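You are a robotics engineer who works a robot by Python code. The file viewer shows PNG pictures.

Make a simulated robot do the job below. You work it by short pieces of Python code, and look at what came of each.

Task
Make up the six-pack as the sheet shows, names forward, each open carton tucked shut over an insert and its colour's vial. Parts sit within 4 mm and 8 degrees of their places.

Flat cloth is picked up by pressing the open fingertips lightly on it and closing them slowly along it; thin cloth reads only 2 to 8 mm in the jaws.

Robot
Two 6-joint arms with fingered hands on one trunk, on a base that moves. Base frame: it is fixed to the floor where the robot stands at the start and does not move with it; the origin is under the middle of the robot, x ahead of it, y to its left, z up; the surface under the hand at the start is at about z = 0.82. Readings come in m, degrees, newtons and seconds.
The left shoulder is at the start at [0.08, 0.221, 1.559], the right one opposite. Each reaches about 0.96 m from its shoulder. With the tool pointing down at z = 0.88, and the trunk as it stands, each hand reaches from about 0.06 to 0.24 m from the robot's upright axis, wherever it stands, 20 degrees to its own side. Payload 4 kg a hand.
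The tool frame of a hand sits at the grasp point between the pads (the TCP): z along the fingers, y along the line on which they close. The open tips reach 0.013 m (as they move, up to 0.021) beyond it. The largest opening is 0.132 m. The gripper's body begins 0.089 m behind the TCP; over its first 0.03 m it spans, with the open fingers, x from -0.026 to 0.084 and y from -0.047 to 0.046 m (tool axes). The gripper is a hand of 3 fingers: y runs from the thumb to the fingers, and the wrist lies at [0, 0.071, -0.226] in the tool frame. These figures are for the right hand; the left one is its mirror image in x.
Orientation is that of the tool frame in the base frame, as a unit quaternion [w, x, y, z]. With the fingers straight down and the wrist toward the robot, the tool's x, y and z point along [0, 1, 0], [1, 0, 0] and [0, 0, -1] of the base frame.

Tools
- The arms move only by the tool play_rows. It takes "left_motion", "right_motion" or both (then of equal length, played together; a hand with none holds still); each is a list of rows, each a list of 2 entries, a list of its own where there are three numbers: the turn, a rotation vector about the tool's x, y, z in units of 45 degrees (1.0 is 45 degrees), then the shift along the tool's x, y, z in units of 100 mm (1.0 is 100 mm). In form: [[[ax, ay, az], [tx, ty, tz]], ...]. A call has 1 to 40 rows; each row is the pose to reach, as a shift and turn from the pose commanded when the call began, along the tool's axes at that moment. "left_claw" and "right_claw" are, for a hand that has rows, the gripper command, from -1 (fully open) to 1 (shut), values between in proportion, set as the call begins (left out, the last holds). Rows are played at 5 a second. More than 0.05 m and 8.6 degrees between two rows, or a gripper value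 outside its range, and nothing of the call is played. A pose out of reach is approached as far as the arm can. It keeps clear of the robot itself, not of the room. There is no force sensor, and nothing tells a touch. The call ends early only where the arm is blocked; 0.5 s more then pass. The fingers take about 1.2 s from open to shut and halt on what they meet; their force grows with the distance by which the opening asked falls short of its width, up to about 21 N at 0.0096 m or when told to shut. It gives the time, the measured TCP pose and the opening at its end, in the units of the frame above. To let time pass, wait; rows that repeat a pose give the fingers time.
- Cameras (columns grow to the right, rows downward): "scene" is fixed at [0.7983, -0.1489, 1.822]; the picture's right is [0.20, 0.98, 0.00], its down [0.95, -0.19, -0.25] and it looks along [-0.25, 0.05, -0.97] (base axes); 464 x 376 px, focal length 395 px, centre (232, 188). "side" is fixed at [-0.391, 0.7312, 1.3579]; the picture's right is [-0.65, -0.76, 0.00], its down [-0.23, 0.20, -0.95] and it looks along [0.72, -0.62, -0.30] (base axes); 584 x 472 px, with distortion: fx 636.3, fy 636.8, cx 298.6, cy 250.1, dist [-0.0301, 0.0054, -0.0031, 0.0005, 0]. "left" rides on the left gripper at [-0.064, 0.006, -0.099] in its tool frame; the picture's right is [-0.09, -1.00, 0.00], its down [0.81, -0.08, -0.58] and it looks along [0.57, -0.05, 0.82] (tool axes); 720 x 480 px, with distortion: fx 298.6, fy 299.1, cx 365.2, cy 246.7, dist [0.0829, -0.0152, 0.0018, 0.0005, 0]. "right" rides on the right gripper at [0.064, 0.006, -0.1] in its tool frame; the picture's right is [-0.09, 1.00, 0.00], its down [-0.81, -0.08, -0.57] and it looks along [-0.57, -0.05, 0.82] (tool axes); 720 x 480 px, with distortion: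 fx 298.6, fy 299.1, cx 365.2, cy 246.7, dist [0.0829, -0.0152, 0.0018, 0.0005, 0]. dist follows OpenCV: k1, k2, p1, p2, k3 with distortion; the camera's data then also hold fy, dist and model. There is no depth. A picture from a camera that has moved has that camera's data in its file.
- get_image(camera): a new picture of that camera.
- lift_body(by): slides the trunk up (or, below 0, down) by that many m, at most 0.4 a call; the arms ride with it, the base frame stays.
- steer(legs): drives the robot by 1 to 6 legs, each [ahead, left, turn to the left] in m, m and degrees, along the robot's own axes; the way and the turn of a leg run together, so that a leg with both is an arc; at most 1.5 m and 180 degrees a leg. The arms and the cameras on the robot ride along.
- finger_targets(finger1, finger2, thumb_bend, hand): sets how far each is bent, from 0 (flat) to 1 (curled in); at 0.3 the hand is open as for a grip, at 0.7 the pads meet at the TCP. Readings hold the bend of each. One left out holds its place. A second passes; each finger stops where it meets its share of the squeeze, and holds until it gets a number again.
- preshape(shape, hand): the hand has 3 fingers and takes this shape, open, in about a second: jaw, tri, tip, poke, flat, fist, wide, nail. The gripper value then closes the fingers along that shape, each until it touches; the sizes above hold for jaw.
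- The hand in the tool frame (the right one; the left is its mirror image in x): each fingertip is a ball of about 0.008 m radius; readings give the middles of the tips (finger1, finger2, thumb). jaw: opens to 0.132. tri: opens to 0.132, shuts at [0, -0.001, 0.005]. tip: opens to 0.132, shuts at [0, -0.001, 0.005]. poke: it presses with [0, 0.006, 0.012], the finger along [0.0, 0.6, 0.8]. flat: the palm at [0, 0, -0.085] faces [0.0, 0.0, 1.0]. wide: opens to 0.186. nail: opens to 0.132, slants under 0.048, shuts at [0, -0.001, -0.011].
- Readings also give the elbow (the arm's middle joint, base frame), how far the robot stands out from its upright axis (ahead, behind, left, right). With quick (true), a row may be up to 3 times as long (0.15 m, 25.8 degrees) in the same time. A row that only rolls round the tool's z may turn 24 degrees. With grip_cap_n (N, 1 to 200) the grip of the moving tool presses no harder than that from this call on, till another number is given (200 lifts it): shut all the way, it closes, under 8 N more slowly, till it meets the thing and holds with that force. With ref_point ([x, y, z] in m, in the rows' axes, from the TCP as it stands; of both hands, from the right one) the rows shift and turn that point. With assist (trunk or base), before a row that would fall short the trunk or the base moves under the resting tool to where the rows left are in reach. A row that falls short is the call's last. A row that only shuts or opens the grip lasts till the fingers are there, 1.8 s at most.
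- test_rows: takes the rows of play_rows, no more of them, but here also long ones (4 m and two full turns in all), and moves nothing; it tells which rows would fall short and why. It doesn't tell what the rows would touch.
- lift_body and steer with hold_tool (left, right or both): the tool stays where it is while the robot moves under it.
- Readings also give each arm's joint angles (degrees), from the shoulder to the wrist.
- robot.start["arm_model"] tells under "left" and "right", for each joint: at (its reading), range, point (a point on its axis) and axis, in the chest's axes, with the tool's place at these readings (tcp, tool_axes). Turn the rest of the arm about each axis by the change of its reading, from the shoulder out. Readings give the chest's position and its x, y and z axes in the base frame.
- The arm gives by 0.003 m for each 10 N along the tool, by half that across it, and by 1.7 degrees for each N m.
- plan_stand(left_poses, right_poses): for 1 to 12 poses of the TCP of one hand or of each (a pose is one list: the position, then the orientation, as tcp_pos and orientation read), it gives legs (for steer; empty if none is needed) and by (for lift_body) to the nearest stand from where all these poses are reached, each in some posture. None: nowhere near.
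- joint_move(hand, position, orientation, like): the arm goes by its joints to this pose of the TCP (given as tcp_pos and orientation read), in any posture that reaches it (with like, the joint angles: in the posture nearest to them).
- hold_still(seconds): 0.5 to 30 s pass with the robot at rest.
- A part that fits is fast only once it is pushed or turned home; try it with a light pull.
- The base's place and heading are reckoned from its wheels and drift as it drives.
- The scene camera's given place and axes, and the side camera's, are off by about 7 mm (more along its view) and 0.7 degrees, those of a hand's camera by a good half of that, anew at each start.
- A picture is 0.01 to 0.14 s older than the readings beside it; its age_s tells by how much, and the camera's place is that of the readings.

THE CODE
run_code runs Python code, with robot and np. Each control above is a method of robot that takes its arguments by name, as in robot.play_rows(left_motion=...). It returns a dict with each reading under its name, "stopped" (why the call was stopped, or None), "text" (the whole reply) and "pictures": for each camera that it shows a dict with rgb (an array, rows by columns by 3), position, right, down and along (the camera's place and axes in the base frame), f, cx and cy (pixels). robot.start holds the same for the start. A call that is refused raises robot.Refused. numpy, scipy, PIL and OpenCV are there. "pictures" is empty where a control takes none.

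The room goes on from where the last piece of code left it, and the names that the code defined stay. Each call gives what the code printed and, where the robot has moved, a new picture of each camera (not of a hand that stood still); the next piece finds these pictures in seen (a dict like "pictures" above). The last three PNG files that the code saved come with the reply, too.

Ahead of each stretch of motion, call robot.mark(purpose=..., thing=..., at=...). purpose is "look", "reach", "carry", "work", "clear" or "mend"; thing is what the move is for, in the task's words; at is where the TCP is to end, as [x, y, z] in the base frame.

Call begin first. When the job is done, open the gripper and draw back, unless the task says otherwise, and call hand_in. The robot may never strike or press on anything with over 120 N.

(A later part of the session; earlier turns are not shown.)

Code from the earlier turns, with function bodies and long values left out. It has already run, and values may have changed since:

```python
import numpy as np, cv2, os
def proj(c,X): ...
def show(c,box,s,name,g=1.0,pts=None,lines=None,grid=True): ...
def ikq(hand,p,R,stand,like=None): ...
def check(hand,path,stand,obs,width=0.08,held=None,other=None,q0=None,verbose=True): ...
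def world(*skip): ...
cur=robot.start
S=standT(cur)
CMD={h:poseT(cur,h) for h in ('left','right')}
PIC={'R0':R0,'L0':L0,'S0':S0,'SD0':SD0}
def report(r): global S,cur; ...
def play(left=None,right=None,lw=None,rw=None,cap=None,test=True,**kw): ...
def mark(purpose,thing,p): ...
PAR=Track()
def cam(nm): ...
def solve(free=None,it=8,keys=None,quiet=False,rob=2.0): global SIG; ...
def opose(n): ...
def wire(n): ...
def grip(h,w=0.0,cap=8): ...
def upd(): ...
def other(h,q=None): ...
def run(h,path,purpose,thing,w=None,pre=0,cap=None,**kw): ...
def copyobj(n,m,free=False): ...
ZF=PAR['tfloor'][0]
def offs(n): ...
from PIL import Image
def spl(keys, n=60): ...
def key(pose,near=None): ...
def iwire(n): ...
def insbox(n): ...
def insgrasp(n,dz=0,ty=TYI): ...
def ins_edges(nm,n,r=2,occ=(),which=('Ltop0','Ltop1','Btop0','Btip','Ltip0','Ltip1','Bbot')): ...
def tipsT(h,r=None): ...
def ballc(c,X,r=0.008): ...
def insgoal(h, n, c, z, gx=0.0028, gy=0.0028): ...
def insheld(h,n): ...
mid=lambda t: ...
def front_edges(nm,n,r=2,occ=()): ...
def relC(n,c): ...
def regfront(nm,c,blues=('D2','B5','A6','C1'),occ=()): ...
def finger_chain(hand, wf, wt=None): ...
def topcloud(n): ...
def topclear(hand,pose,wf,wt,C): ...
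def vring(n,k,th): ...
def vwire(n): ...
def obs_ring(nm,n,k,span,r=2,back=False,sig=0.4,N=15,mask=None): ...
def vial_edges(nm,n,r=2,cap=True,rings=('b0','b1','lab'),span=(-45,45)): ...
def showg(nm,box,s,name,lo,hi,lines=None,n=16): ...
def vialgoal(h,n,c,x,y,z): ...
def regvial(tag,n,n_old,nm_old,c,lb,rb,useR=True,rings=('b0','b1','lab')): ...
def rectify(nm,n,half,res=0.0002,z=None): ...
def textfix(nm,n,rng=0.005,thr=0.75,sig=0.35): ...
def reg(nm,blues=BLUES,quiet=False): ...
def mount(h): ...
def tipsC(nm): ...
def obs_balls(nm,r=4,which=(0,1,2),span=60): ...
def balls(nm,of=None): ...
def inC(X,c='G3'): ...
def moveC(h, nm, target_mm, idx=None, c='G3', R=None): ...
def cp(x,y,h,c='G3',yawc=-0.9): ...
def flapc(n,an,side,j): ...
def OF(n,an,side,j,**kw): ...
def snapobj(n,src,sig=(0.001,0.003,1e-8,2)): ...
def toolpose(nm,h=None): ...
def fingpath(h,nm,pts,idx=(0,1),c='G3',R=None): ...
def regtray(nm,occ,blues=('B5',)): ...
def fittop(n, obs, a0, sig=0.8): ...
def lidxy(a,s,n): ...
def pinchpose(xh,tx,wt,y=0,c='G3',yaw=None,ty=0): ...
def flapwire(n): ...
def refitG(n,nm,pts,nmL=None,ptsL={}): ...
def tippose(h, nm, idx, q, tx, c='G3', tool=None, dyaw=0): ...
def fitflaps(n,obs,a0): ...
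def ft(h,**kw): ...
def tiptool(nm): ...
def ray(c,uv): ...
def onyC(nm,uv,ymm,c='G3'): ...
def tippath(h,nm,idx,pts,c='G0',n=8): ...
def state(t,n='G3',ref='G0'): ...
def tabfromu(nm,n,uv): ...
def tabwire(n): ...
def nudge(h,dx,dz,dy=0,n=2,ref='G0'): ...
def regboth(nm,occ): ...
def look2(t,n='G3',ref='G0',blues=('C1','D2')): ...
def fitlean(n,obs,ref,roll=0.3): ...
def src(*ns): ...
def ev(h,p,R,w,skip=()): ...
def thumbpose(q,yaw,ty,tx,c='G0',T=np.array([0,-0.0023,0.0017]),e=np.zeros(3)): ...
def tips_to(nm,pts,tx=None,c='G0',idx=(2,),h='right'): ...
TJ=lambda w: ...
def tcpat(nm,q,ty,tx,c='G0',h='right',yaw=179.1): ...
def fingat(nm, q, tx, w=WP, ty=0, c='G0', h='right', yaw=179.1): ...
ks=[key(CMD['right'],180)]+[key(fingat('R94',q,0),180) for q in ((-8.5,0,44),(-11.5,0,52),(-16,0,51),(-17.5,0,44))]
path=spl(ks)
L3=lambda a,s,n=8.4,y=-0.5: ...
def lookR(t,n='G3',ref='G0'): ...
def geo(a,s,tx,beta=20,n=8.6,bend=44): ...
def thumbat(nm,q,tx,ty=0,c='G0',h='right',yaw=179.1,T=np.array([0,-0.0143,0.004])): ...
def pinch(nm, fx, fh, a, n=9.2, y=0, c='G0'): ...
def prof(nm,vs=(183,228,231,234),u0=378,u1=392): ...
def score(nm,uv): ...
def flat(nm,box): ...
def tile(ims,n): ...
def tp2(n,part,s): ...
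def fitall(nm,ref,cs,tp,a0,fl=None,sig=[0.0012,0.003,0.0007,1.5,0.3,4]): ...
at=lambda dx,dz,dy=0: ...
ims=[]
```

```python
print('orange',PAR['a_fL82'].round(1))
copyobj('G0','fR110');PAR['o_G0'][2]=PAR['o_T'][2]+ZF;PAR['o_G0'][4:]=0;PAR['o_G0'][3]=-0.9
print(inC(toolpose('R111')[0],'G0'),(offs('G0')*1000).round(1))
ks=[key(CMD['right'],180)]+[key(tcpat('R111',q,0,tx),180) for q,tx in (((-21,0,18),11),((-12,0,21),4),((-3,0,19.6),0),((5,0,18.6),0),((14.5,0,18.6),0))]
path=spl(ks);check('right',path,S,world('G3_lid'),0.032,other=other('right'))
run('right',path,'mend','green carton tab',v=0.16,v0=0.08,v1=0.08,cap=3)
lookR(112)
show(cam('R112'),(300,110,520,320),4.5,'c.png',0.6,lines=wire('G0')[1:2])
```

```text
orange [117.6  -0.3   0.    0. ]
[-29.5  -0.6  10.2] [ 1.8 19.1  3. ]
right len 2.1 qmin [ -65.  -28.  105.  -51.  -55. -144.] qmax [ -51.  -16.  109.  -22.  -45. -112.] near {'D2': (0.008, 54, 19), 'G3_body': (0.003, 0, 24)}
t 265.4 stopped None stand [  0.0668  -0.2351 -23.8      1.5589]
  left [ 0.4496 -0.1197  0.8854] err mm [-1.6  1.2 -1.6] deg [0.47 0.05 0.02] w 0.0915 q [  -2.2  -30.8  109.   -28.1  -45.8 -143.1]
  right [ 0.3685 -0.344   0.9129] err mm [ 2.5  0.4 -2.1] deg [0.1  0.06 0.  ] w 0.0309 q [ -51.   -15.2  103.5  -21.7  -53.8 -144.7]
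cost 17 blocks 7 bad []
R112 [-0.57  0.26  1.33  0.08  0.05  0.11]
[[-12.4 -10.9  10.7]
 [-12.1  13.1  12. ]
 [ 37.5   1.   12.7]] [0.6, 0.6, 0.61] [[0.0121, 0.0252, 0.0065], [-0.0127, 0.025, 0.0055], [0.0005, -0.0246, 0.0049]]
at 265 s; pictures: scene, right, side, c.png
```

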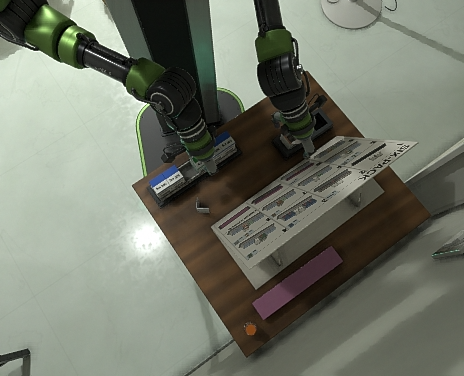

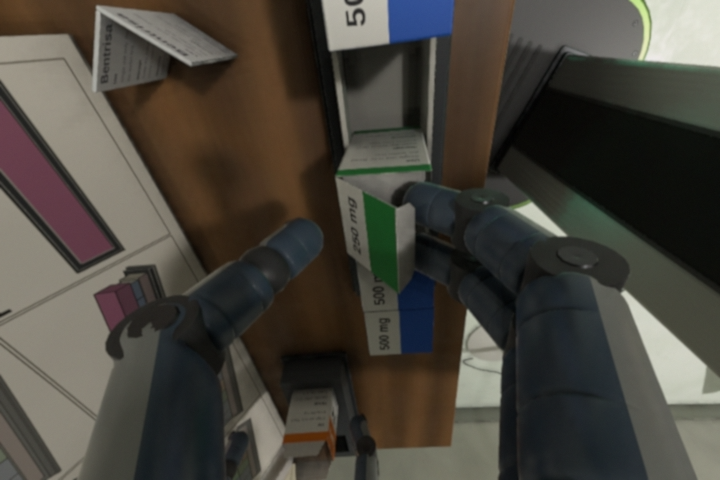

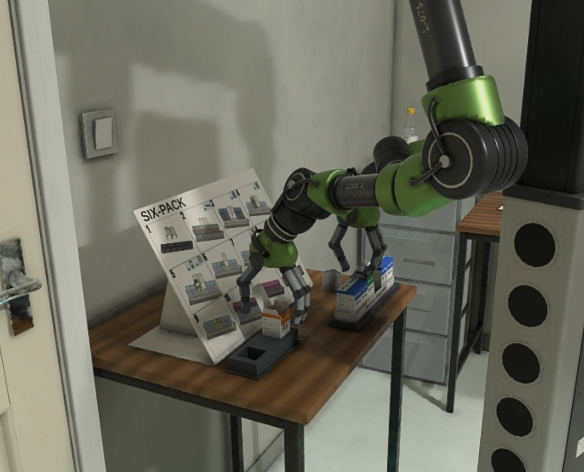

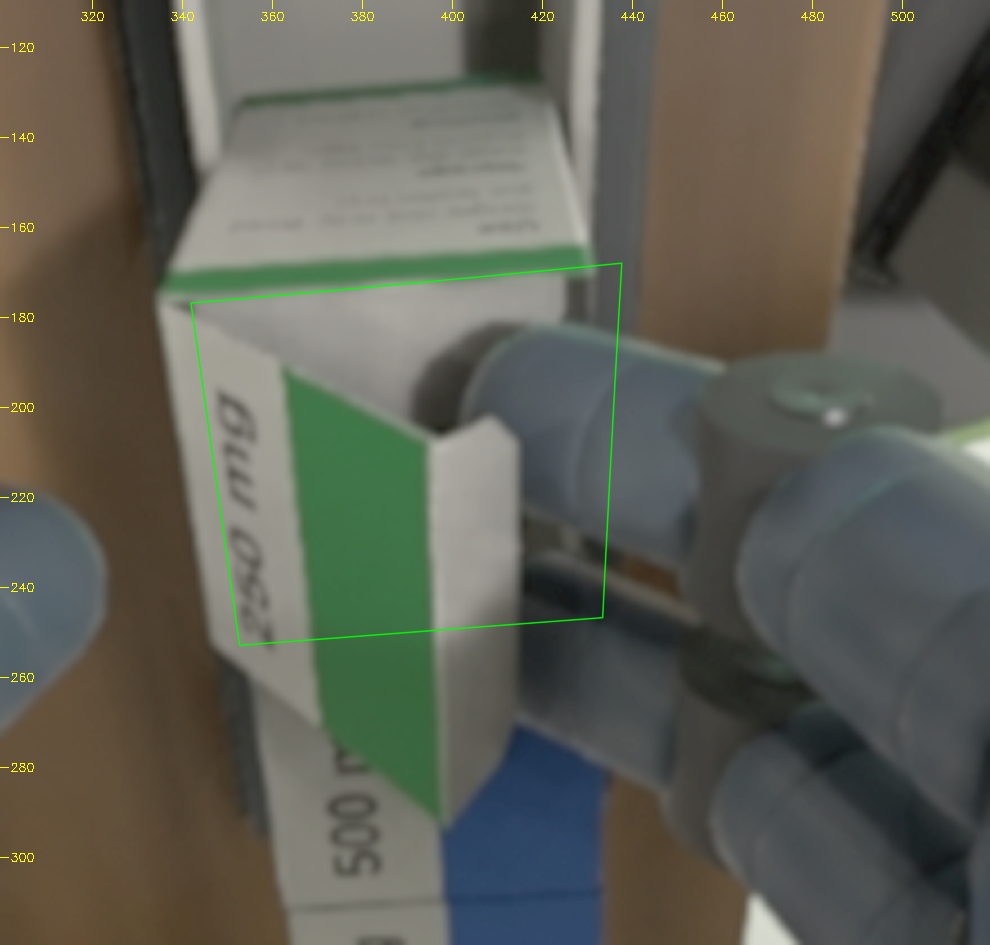

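```python
n=fitall('R112','G0',{(1,-1,1):(334.5,174.8),(-1,-1,1):(431,169.5),(1,-1,0):(353.5,131)},{('c',-1):(394.5,208),('c',1):(397.5,294),('k',-1):(409.5,202),('t',-1):(414.3,207.5)},[57,101])
show(cam('R112'),(325,120,445,300),5.5,'c.png',0.6,lines=wire(n)+tabwire(n)+balls('R112'))
```

```text
cost 4 blocks 7 bad []
R112 angles [ 51.2 103.8  30.   30. ] [ 0.7  1.7 30.  30. ] lean 4.4 rim [ 2.9 -0.3  0.2] tip [-11.4  -0.   20.3] balls [[-16.0, -10.7, 9.3], [-16.0, 13.3, 10.6], [33.5, 1.4, 15.1]]
at 265 s; pictures: c.png
```

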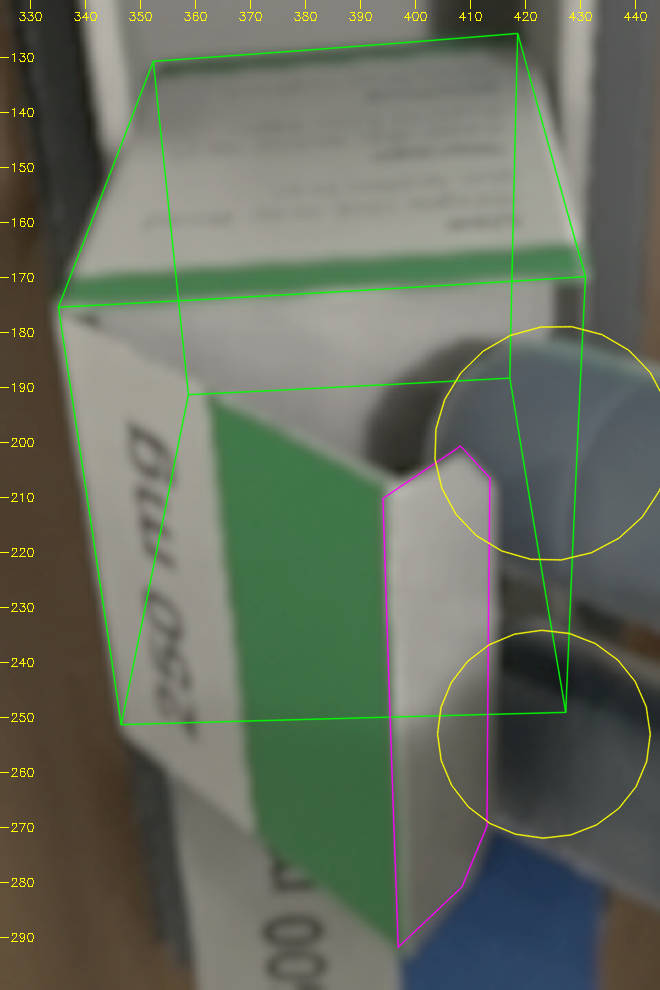

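```python
pp_=nudge('right',1.8,2.8,-1.0,n=2)
mark('mend','green carton tab',pp_[-1][0])
play(right=pp_,rw=0.005,cap=3)
lookR(113)
show(cam('R113'),(300,110,520,320),4.5,'c.png',0.6,lines=wire('G0')[1:2])
```

```text
t 266.1 stopped None stand [  0.0668  -0.2351 -23.8      1.5589]
  left [ 0.4503 -0.1207  0.8856] err mm [-0.9  0.3 -1.4] deg [0.47 0.05 0.02] w 0.0915 q [  -2.2  -30.8  109.   -28.1  -45.9 -143.1]
  right [ 0.3678 -0.3457  0.9169] err mm [-0.  -0.3 -0.9] deg [ 0.16 -0.03  0.  ] w 0.0289 q [ -50.7  -15.3  104.   -21.5  -54.  -145.2]
cost 45 blocks 6 bad []
R113 [ 3.18 -0.08  0.07 -0.02 -0.11 -0.12]
[[-12.  -12.5  14.9]
 [-11.9  11.5  14.8]
 [ 30.3  -0.8  17.3]] [0.61, 0.61, 0.62] [[0.0122, 0.0232, 0.0047], [-0.0118, 0.0233, 0.0042], [-0.0002, -0.019, 0.0022]]
at 266 s; pictures: scene, side, c.png
```

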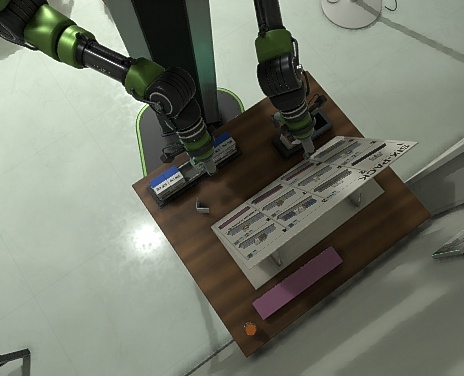

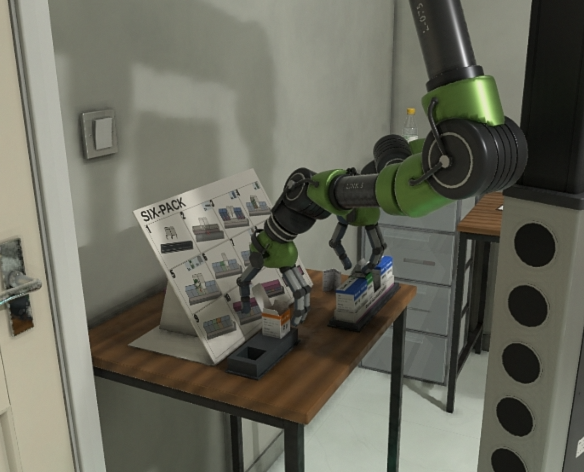

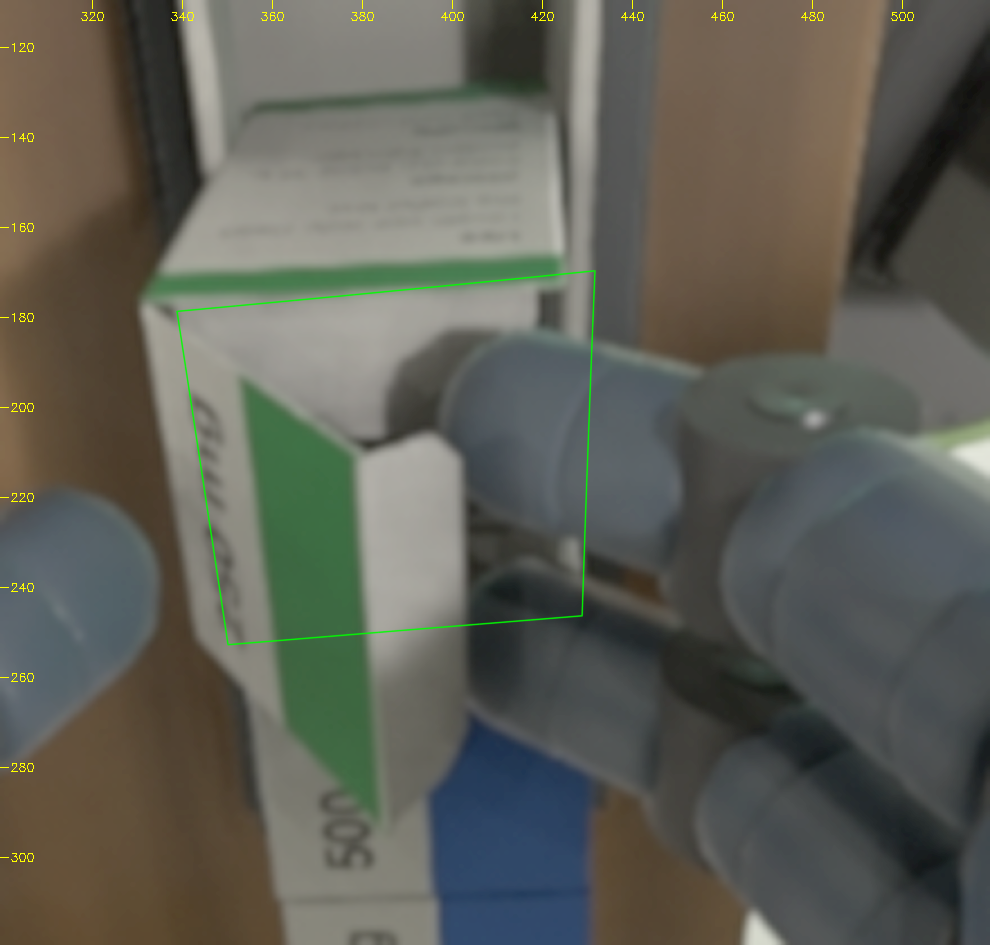

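```python
r=robot.hold_still(seconds=0.6);report(r)
lookR(114)
show(cam('R114'),(300,110,520,320),4.5,'c.png',0.6,lines=wire('G0')[1:2])
```

```text
t 269.0 stopped None stand [  0.0668  -0.2351 -23.8      1.5589]
  left [ 0.4502 -0.1206  0.8856] err mm [-1.   0.3 -1.4] deg [0.47 0.05 0.02] w 0.0915 q [  -2.2  -30.8  109.   -28.1  -45.8 -143.1]
  right [ 0.3678 -0.3457  0.9169] err mm [-0.  -0.3 -0.9] deg [ 0.16 -0.03  0.  ] w 0.0289 q [ -50.7  -15.3  104.   -21.5  -54.  -145.2]
cost 47 blocks 6 bad []
R114 [ 3.19 -0.09  0.12 -0.01 -0.12 -0.1 ]
[[-10.5 -12.4  14.9]
 [-11.   11.6  14.8]
 [ 30.3  -0.7  17.3]] [0.61, 0.61, 0.62] [[0.0116, 0.0217, 0.0052], [-0.0117, 0.0224, 0.0055], [-0.0002, -0.019, 0.0022]]
at 269 s; pictures: scene, side, c.png
```

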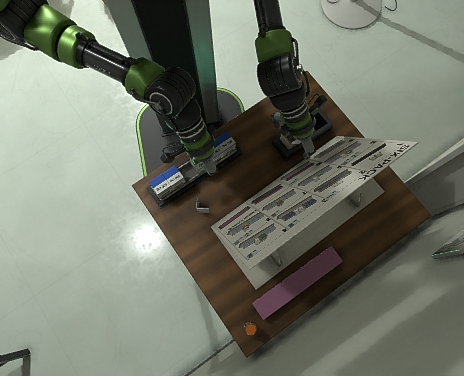

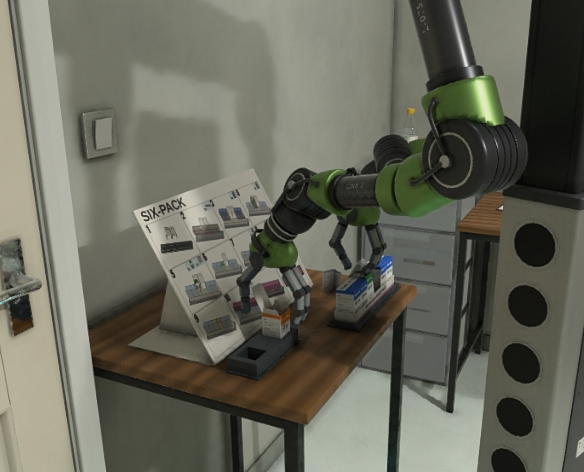

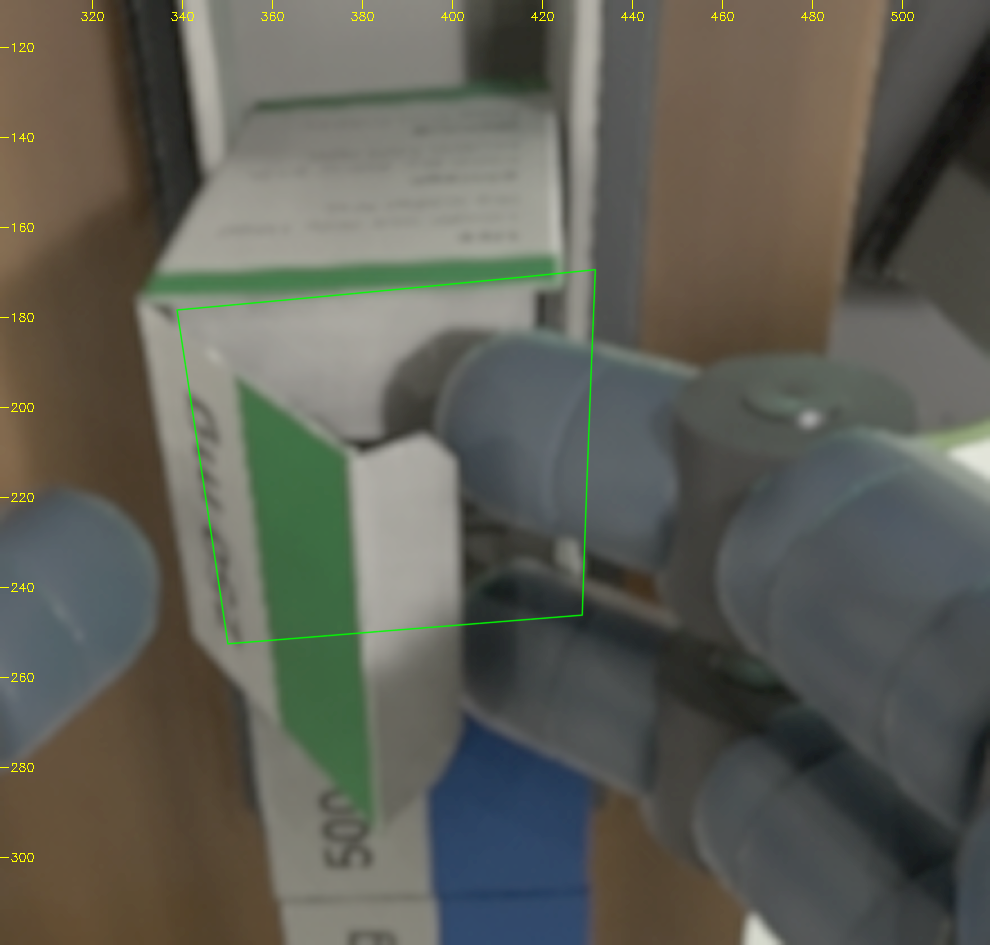

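```python
print(PAR['n_R112']*[1e3,1e3,1e3,1,1,1],PAR['n_R114']*[1e3,1e3,1e3,1,1,1])
sv=PAR['n_R114'].copy();PAR['n_R114'][:]=PAR['n_R112']
W_=wire('T')[1:2]+wire('B5')[1:2]+wire('A6')[1:2]+wire('C1')[1:2]+wire('G0')[1:2]+iwire('I2')
Image.fromarray(tile([show(cam(n),(290,0,480,380),2.8,None,0.7,lines=W_) for n in ('R112','R114')],2)).save('a.png')
Image.fromarray(tile([show(cam(n),(80,0,280,120),4,None,0.7,lines=W_) for n in ('R112','R114')],2)).save('b.png')
PAR['n_R114'][:]=sv
n=fitall('R114','G0',{(1,-1,1):(329.7,175.3),(-1,-1,1):(424,172),(1,-1,0):(356,132.5)},{('c',-1):(376.7,211),('c',1):(382.5,294),('k',-1):(393.3,205.5),('t',-1):(401,211.5),('t',1):(402,271)},[57,101])
```

```text
[-0.5676  0.2648  1.3328  0.0801  0.0475  0.1096] [ 3.192  -0.0855  0.1215 -0.0123 -0.1182 -0.098 ]
cost 10 blocks 8 bad [(('R114', 'fR114', (1, -1, 0)), array([-8.7, -0.4]))]
R114 angles [ 56.  102.6  30.   30. ] [ 0.8  1.7 30.  30. ] lean 5.2 rim [ 4.  -0.4 -0.3] tip [-9.8  0.  23. ] balls [[-15.6, -12.3, 13.8], [-16.5, 11.7, 13.6], [24.7, 0.0, 19.9]]
at 269 s; pictures: a.png, b.png
```

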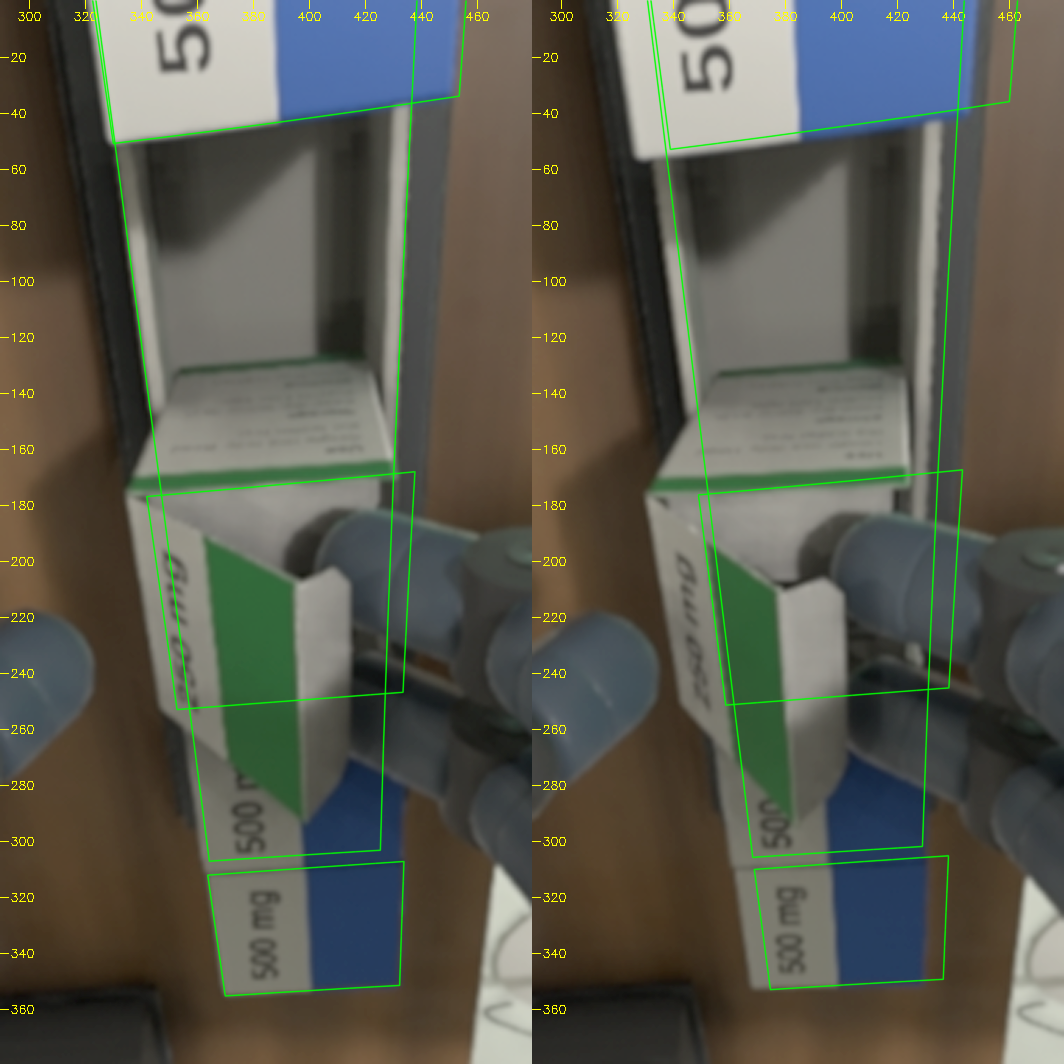

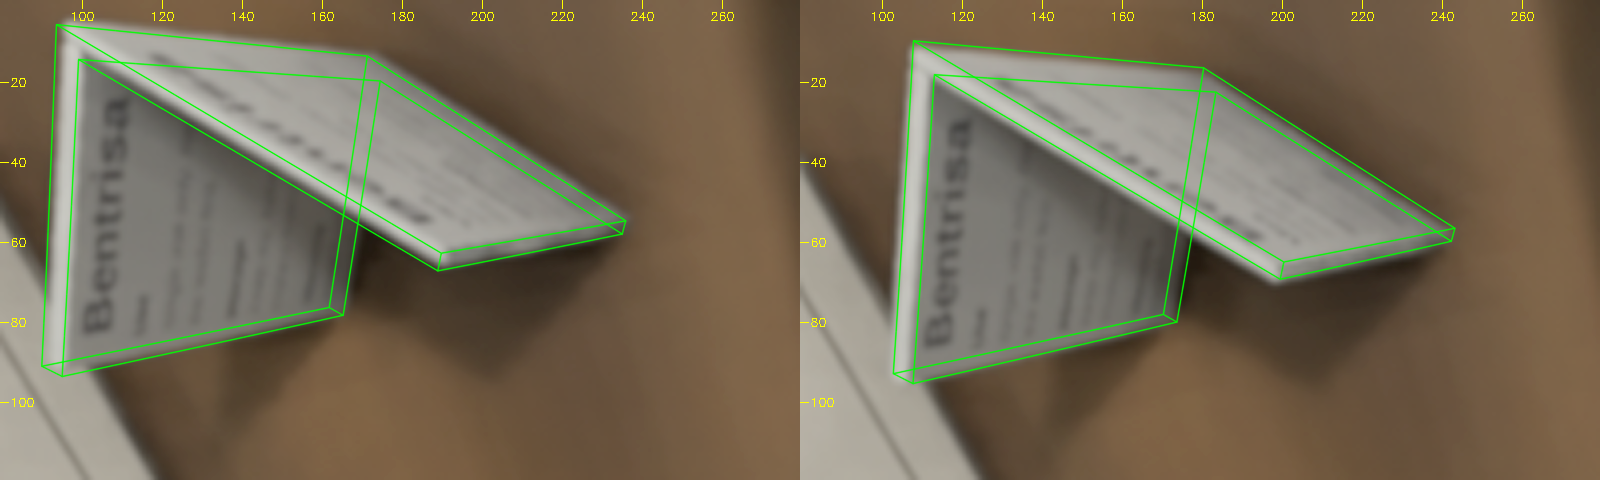

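```python
Image.fromarray(tile([show(cam(n),(300,115,440,290),5,None,0.6) for n in ('R78','R79')],2)).save('a.png')
Image.fromarray(tile([show(cam(n),(355,325,415,380),10,None,0.5) for n in ('L77','L78','L79')],3)).save('b.png')
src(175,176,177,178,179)
```

```text
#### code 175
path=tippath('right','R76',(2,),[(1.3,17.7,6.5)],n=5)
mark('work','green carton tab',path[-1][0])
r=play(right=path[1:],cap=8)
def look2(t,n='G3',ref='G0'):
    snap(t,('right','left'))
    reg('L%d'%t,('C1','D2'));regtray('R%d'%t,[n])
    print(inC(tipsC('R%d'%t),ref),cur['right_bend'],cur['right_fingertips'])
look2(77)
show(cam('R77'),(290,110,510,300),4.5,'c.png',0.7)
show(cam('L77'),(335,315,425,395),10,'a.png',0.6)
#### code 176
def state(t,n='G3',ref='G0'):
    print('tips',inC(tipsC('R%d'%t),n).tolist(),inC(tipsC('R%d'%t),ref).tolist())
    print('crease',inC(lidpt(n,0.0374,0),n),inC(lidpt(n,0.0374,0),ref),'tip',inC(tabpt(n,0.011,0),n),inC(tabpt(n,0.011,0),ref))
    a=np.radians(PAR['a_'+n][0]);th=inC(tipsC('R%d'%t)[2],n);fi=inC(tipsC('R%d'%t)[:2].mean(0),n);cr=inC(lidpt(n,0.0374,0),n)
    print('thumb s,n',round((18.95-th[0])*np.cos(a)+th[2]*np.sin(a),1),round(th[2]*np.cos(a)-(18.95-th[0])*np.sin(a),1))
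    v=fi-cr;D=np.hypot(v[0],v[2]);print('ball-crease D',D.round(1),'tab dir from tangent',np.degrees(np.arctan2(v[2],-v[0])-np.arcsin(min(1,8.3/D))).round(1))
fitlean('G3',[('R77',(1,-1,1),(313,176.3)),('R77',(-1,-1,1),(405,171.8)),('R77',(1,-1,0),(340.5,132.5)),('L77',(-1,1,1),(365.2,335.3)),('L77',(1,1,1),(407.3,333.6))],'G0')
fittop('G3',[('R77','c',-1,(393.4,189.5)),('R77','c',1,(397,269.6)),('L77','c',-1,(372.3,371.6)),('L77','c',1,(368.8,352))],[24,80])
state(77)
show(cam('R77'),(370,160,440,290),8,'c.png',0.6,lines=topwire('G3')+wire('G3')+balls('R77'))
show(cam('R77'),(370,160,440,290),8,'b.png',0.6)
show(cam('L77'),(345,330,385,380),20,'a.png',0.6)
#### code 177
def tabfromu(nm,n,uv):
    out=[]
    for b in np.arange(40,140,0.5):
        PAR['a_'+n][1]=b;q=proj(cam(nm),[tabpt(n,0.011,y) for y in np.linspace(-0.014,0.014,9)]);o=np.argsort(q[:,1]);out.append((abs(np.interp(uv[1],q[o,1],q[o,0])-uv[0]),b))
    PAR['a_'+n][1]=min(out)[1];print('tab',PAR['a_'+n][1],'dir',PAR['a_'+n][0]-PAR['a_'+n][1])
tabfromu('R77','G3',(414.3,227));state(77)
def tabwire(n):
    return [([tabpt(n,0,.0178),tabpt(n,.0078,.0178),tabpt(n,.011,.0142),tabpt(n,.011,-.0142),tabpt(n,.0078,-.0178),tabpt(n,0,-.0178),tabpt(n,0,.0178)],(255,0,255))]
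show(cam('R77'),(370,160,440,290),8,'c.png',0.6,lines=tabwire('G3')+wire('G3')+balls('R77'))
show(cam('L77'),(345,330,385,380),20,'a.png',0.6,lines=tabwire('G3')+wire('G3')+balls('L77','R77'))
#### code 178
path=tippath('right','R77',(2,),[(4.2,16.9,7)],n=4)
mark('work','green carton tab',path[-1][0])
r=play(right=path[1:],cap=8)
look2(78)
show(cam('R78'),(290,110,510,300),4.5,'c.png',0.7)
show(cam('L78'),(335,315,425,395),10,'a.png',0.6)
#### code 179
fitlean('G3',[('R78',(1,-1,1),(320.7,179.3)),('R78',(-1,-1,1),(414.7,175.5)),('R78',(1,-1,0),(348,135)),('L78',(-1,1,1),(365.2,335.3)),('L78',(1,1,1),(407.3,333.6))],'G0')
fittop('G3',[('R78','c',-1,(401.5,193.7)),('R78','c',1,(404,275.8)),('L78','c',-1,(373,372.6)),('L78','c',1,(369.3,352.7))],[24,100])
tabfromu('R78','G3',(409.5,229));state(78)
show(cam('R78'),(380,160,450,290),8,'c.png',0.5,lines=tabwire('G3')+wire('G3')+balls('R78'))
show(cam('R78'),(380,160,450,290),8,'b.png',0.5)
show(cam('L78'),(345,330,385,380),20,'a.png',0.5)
at 269 s; pictures: a.png, b.png
```

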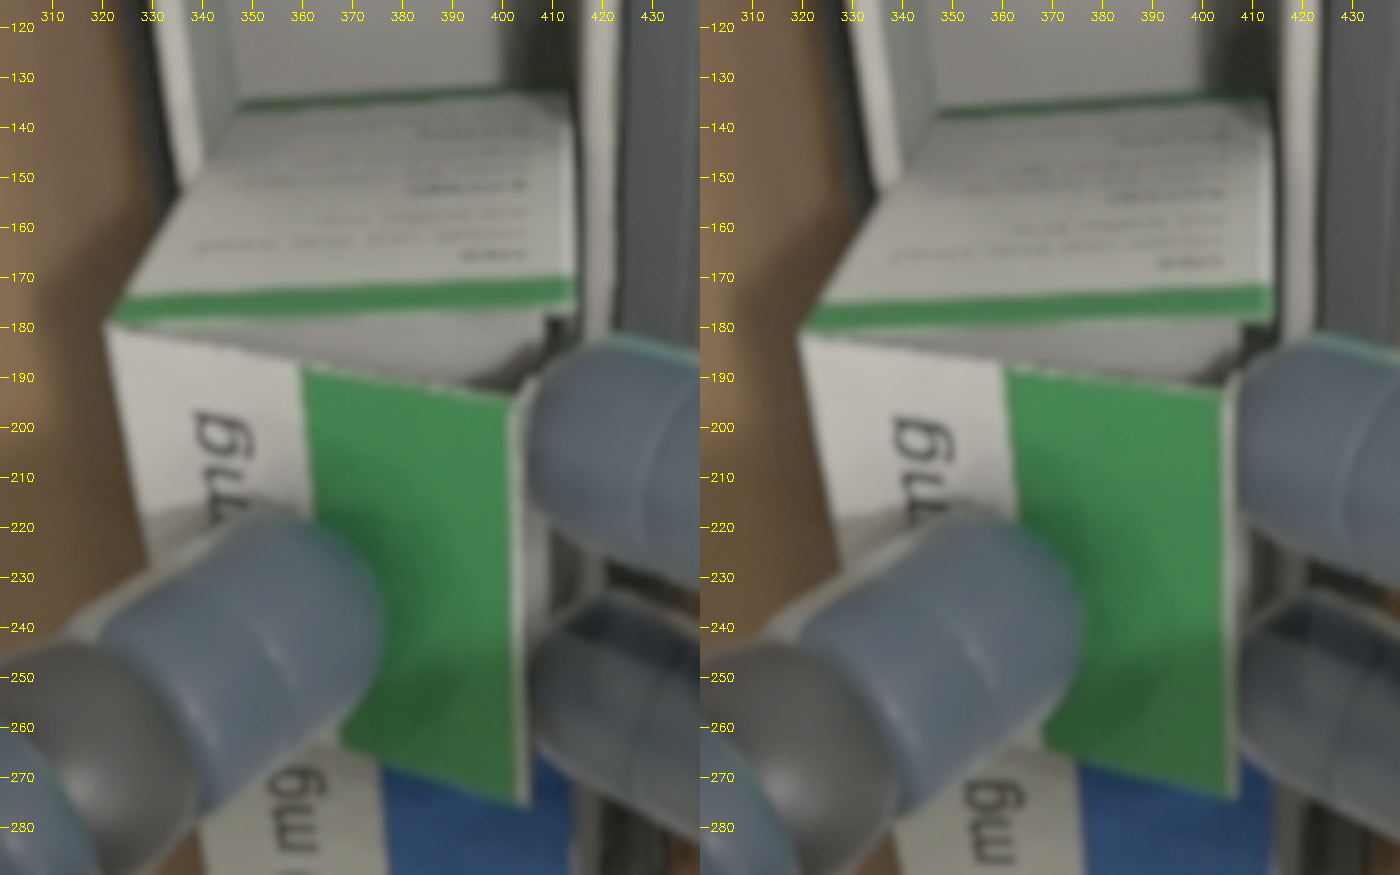

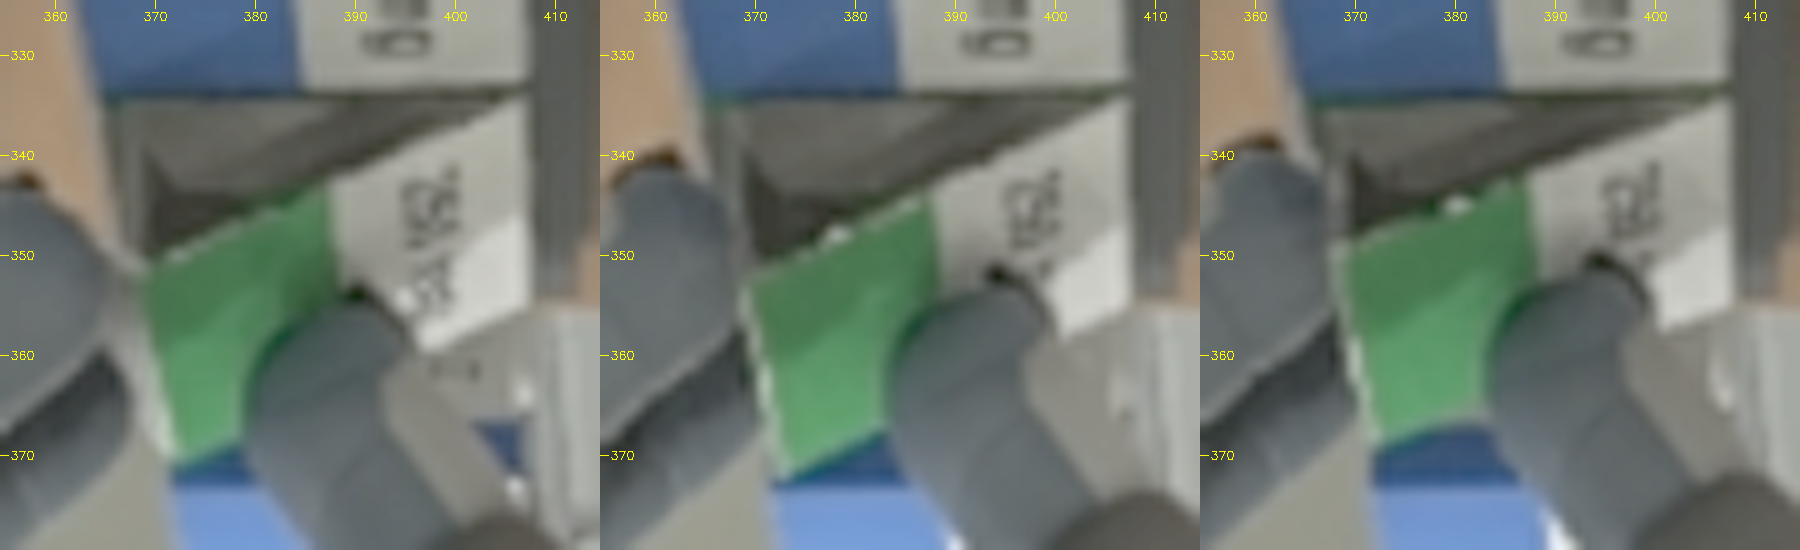

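```python
pp_=nudge('right',-2.0,13,0,n=6)
mark('mend','green carton tab',pp_[-1][0])
play(right=pp_,rw=0.025,cap=3)
lookR(115)
show(cam('R115'),(280,100,500,310),4.5,'c.png',0.6,lines=wire('G0')[1:2])
```

```text
t 270.8 stopped None stand [  0.0668  -0.2351 -23.8      1.5589]
  left [ 0.4502 -0.1206  0.8856] err mm [-1.   0.3 -1.4] deg [0.47 0.05 0.02] w 0.0915 q [  -2.2  -30.8  109.   -28.1  -45.9 -143.1]
  right [ 0.3657 -0.3466  0.9298] err mm [-0.  -1.2 -1. ] deg [ 0.16 -0.03  0.  ] w 0.0243 q [ -50.8  -15.8  106.6  -21.   -56.  -145.9]
cost 8 blocks 6 bad []
R115 [-1.23  0.3   0.71  0.06  0.06  0.04]
[[ -8.2 -12.9  27.5]
 [ -8.7  11.1  27.5]
 [ 33.5  -1.1  28.4]] [0.63, 0.62, 0.63] [[0.0111, 0.0204, 0.0049], [-0.0121, 0.021, 0.006], [0.0006, -0.0212, 0.0041]]
at 271 s; pictures: scene, right, side, c.png
```

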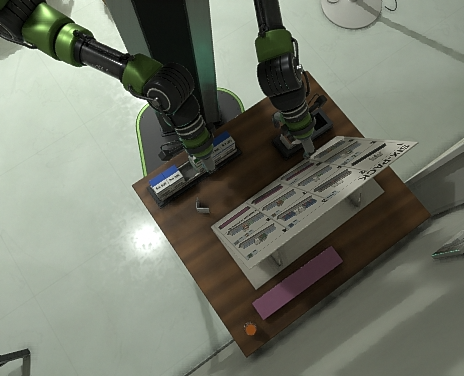

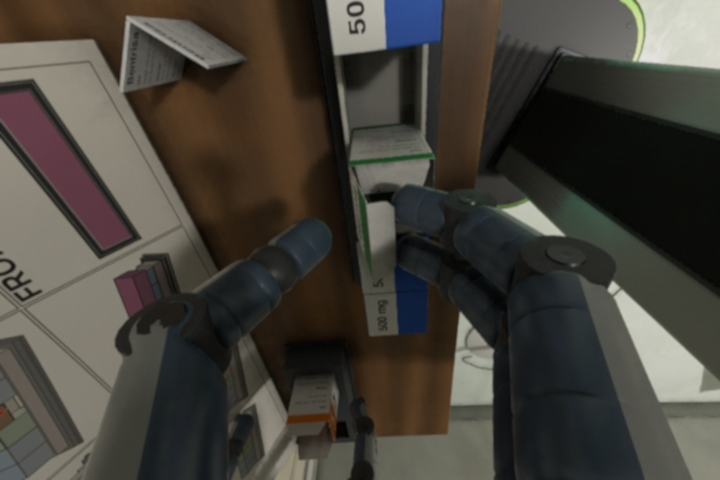

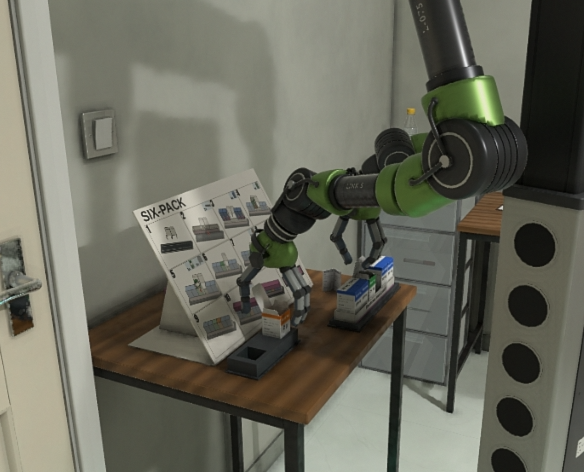

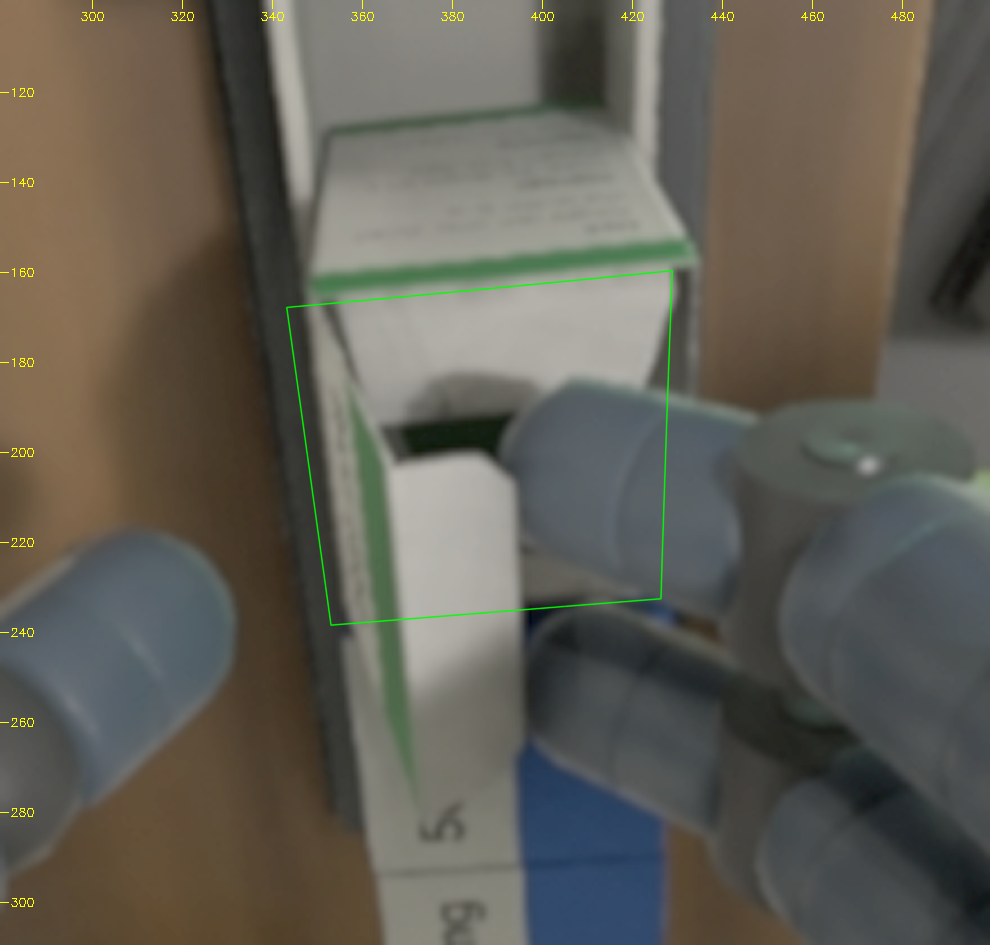

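```python
n=fitall('R115','G0',{(1,-1,1):(348,164.7),(-1,-1,1):(434.5,158),(1,-1,0):(351,128.3)},{('c',-1):(366.3,202),('c',1):(372.5,281),('k',-1):(386,199.8),('t',-1):(394,206.5),('t',1):(395.3,267)},[80,90],{(-1,1):(362.5,195)})
show(cam('R115'),(335,120,445,295),5.5,'c.png',0.6,lines=wire(n)+tabwire(n)+balls('R115'))
```

```text
cost 12 blocks 9 bad [(('R115', 'fR115', 'c', 1), array([-0.1,  3.5]))]
R115 angles [ 79.9 105.1  30.   14.8] [ 0.6  2.1 30.  28.5] lean -1.2 rim [-2.3 -0.5 -0.3] tip [ 2.2  0.  32.2] balls [[-5.2, -12.4, 28.0], [-6.0, 11.6, 27.8], [36.3, 0.1, 27.9]]
at 271 s; pictures: c.png
```

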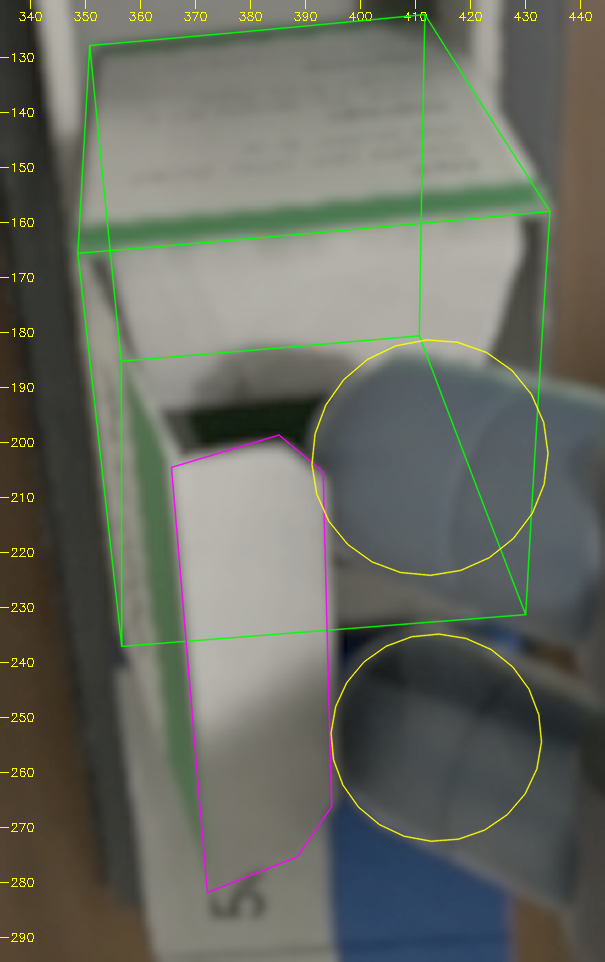

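```python
gF=fingat('R115',(2.5,0,16.3),10,w=0.005,c='fR115')
k0=key(CMD['right'],180);k1=key(gF,180)
km=list((np.array(k0)+np.array(k1))/2);km[0]-=0.0012
path=spl([k0,km,k1]);print(inC(gF[0],'fR115'),inC(CMD['right'][0],'fR115'),ikq('right',*gF,S).round(0))
run('right',path,'mend','green carton tab',v=0.16,v0=0.08,v1=0.08,cap=3)
grip('right',0.005,3)
lookR(116)
show(cam('R116'),(280,110,500,320),4.5,'c.png',0.6,lines=wire('G0')[1:2])
```

```text
[11.9  1.6 25.3] [15.1  1.3 34.8] [ -56.  -22.  107.  -35.  -46. -132.]
t 272.8 stopped None stand [  0.0668  -0.2351 -23.8      1.5589]
  left [ 0.4502 -0.1207  0.8856] err mm [-1.   0.2 -1.4] deg [0.47 0.05 0.02] w 0.0915 q [  -2.2  -30.8  109.   -28.1  -45.8 -143.1]
  right [ 0.3626 -0.3445  0.9201] err mm [-0.2  0.4 -1.2] deg [-0.22 -0.05 -0.02] w 0.0245 q [ -55.8  -20.6  106.1  -35.1  -46.1 -131.8]
t 274.8 stopped None stand [  0.0668  -0.2351 -23.8      1.5589]
  left [ 0.4502 -0.1207  0.8856] err mm [-1.   0.2 -1.4] deg [0.47 0.05 0.02] w 0.0915 q [  -2.2  -30.8  109.   -28.1  -45.9 -143.1]
  right [ 0.3628 -0.3445  0.9201] err mm [-0.   0.5 -1.2] deg [-0.22 -0.05 -0.02] w 0.0062 q [ -55.8  -20.6  106.1  -35.2  -46.1 -131.8]
cost 9 blocks 6 bad []
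R116 [ 0.45  0.12  0.49  0.07 -0.04  0.08]
[[  1.2 -12.1  17.6]
 [  1.6  11.9  17.5]
 [ 19.7  -0.2  21.9]] [0.7, 0.7, 0.68] [[0.0122, 0.0093, 0.0046], [-0.0118, 0.0091, 0.0052], [-0.0006, -0.0096, 0.0036]]
at 275 s; pictures: scene, right, side, c.png
```

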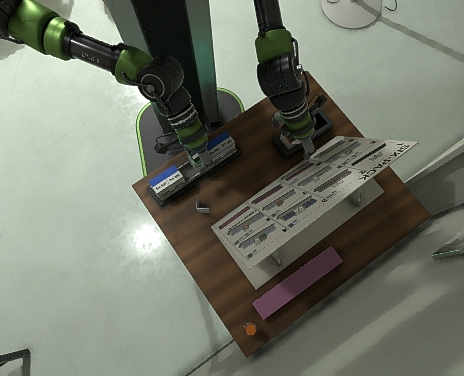

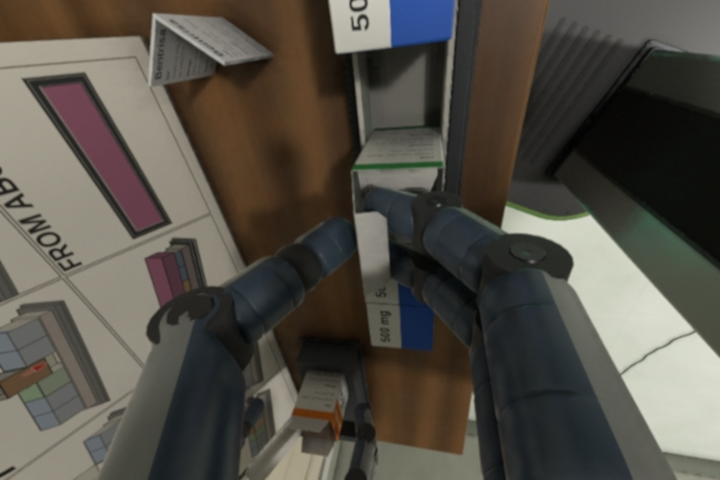

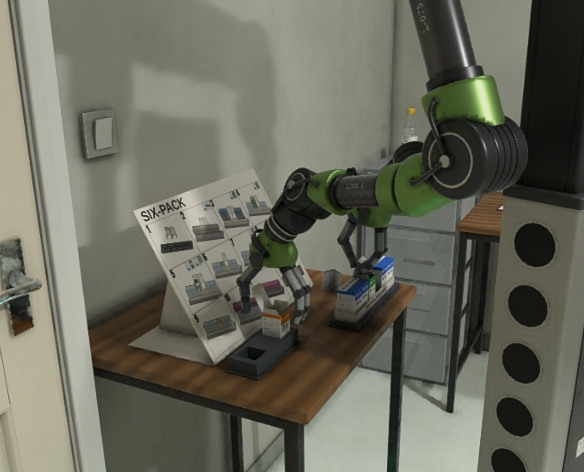

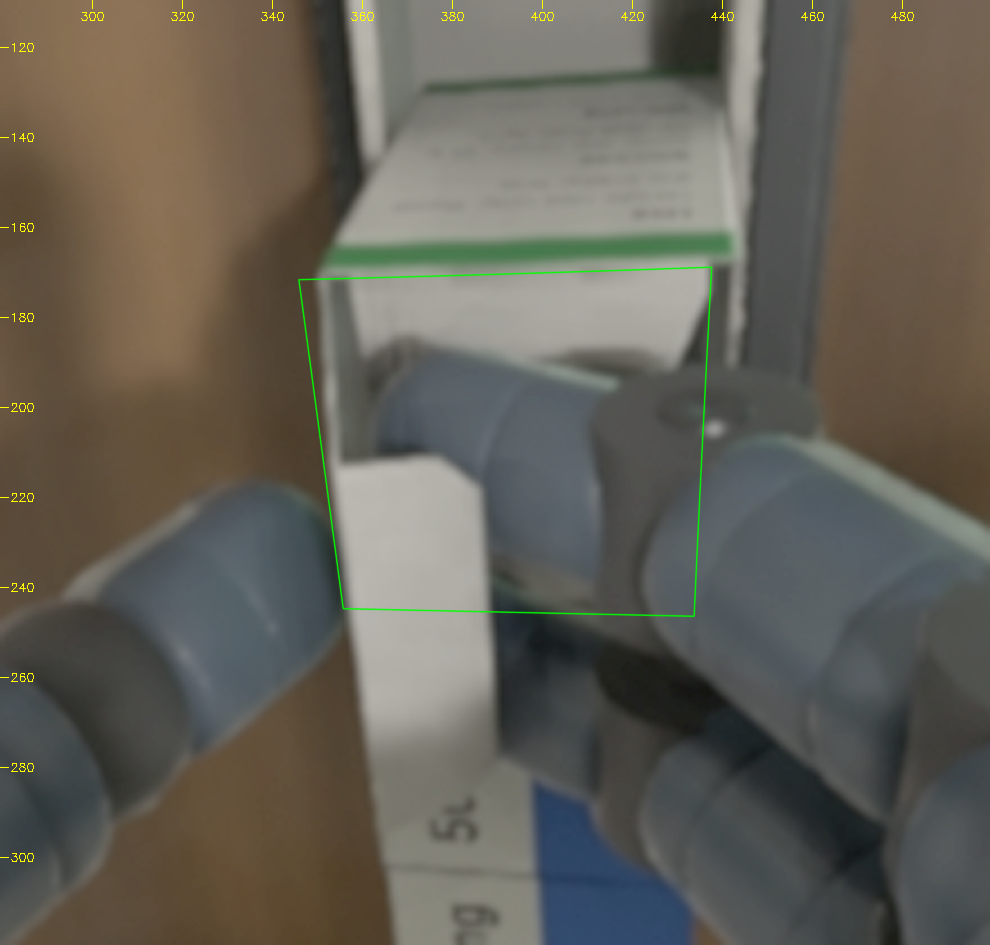

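```python
n=fitall('R116','G0',{(1,-1,1):(350.3,169.3),(-1,-1,1):(443,166),(1,-1,0):(373.5,128.5)},{('c',-1):(354.3,212.5),('k',-1):(377.5,211),('t',-1):(386.5,218),('t',1):(390.3,278)},[80,95])
show(cam('R116'),(335,120,455,305),5.5,'c.png',0.6,lines=wire(n)+tabwire(n)+balls('R116'))
print(cur['right_width'],tiptool('R116'))
```

```text
cost 5 blocks 7 bad []
R116 angles [ 76.8 106.   30.   30. ] [ 0.6  2.3 30.  30. ] lean -0.4 rim [-2.1 -0.7 -0.2] tip [ 0.5 -0.  31.1] balls [[3.4, -11.5, 17.9], [3.8, 12.5, 17.8], [22.0, 0.4, 22.0]]
0.0062 [[ 0.012   0.0093  0.0052]
 [-0.012   0.0091  0.0052]
 [ 0.     -0.0096  0.004 ]]
at 275 s; pictures: c.png
```

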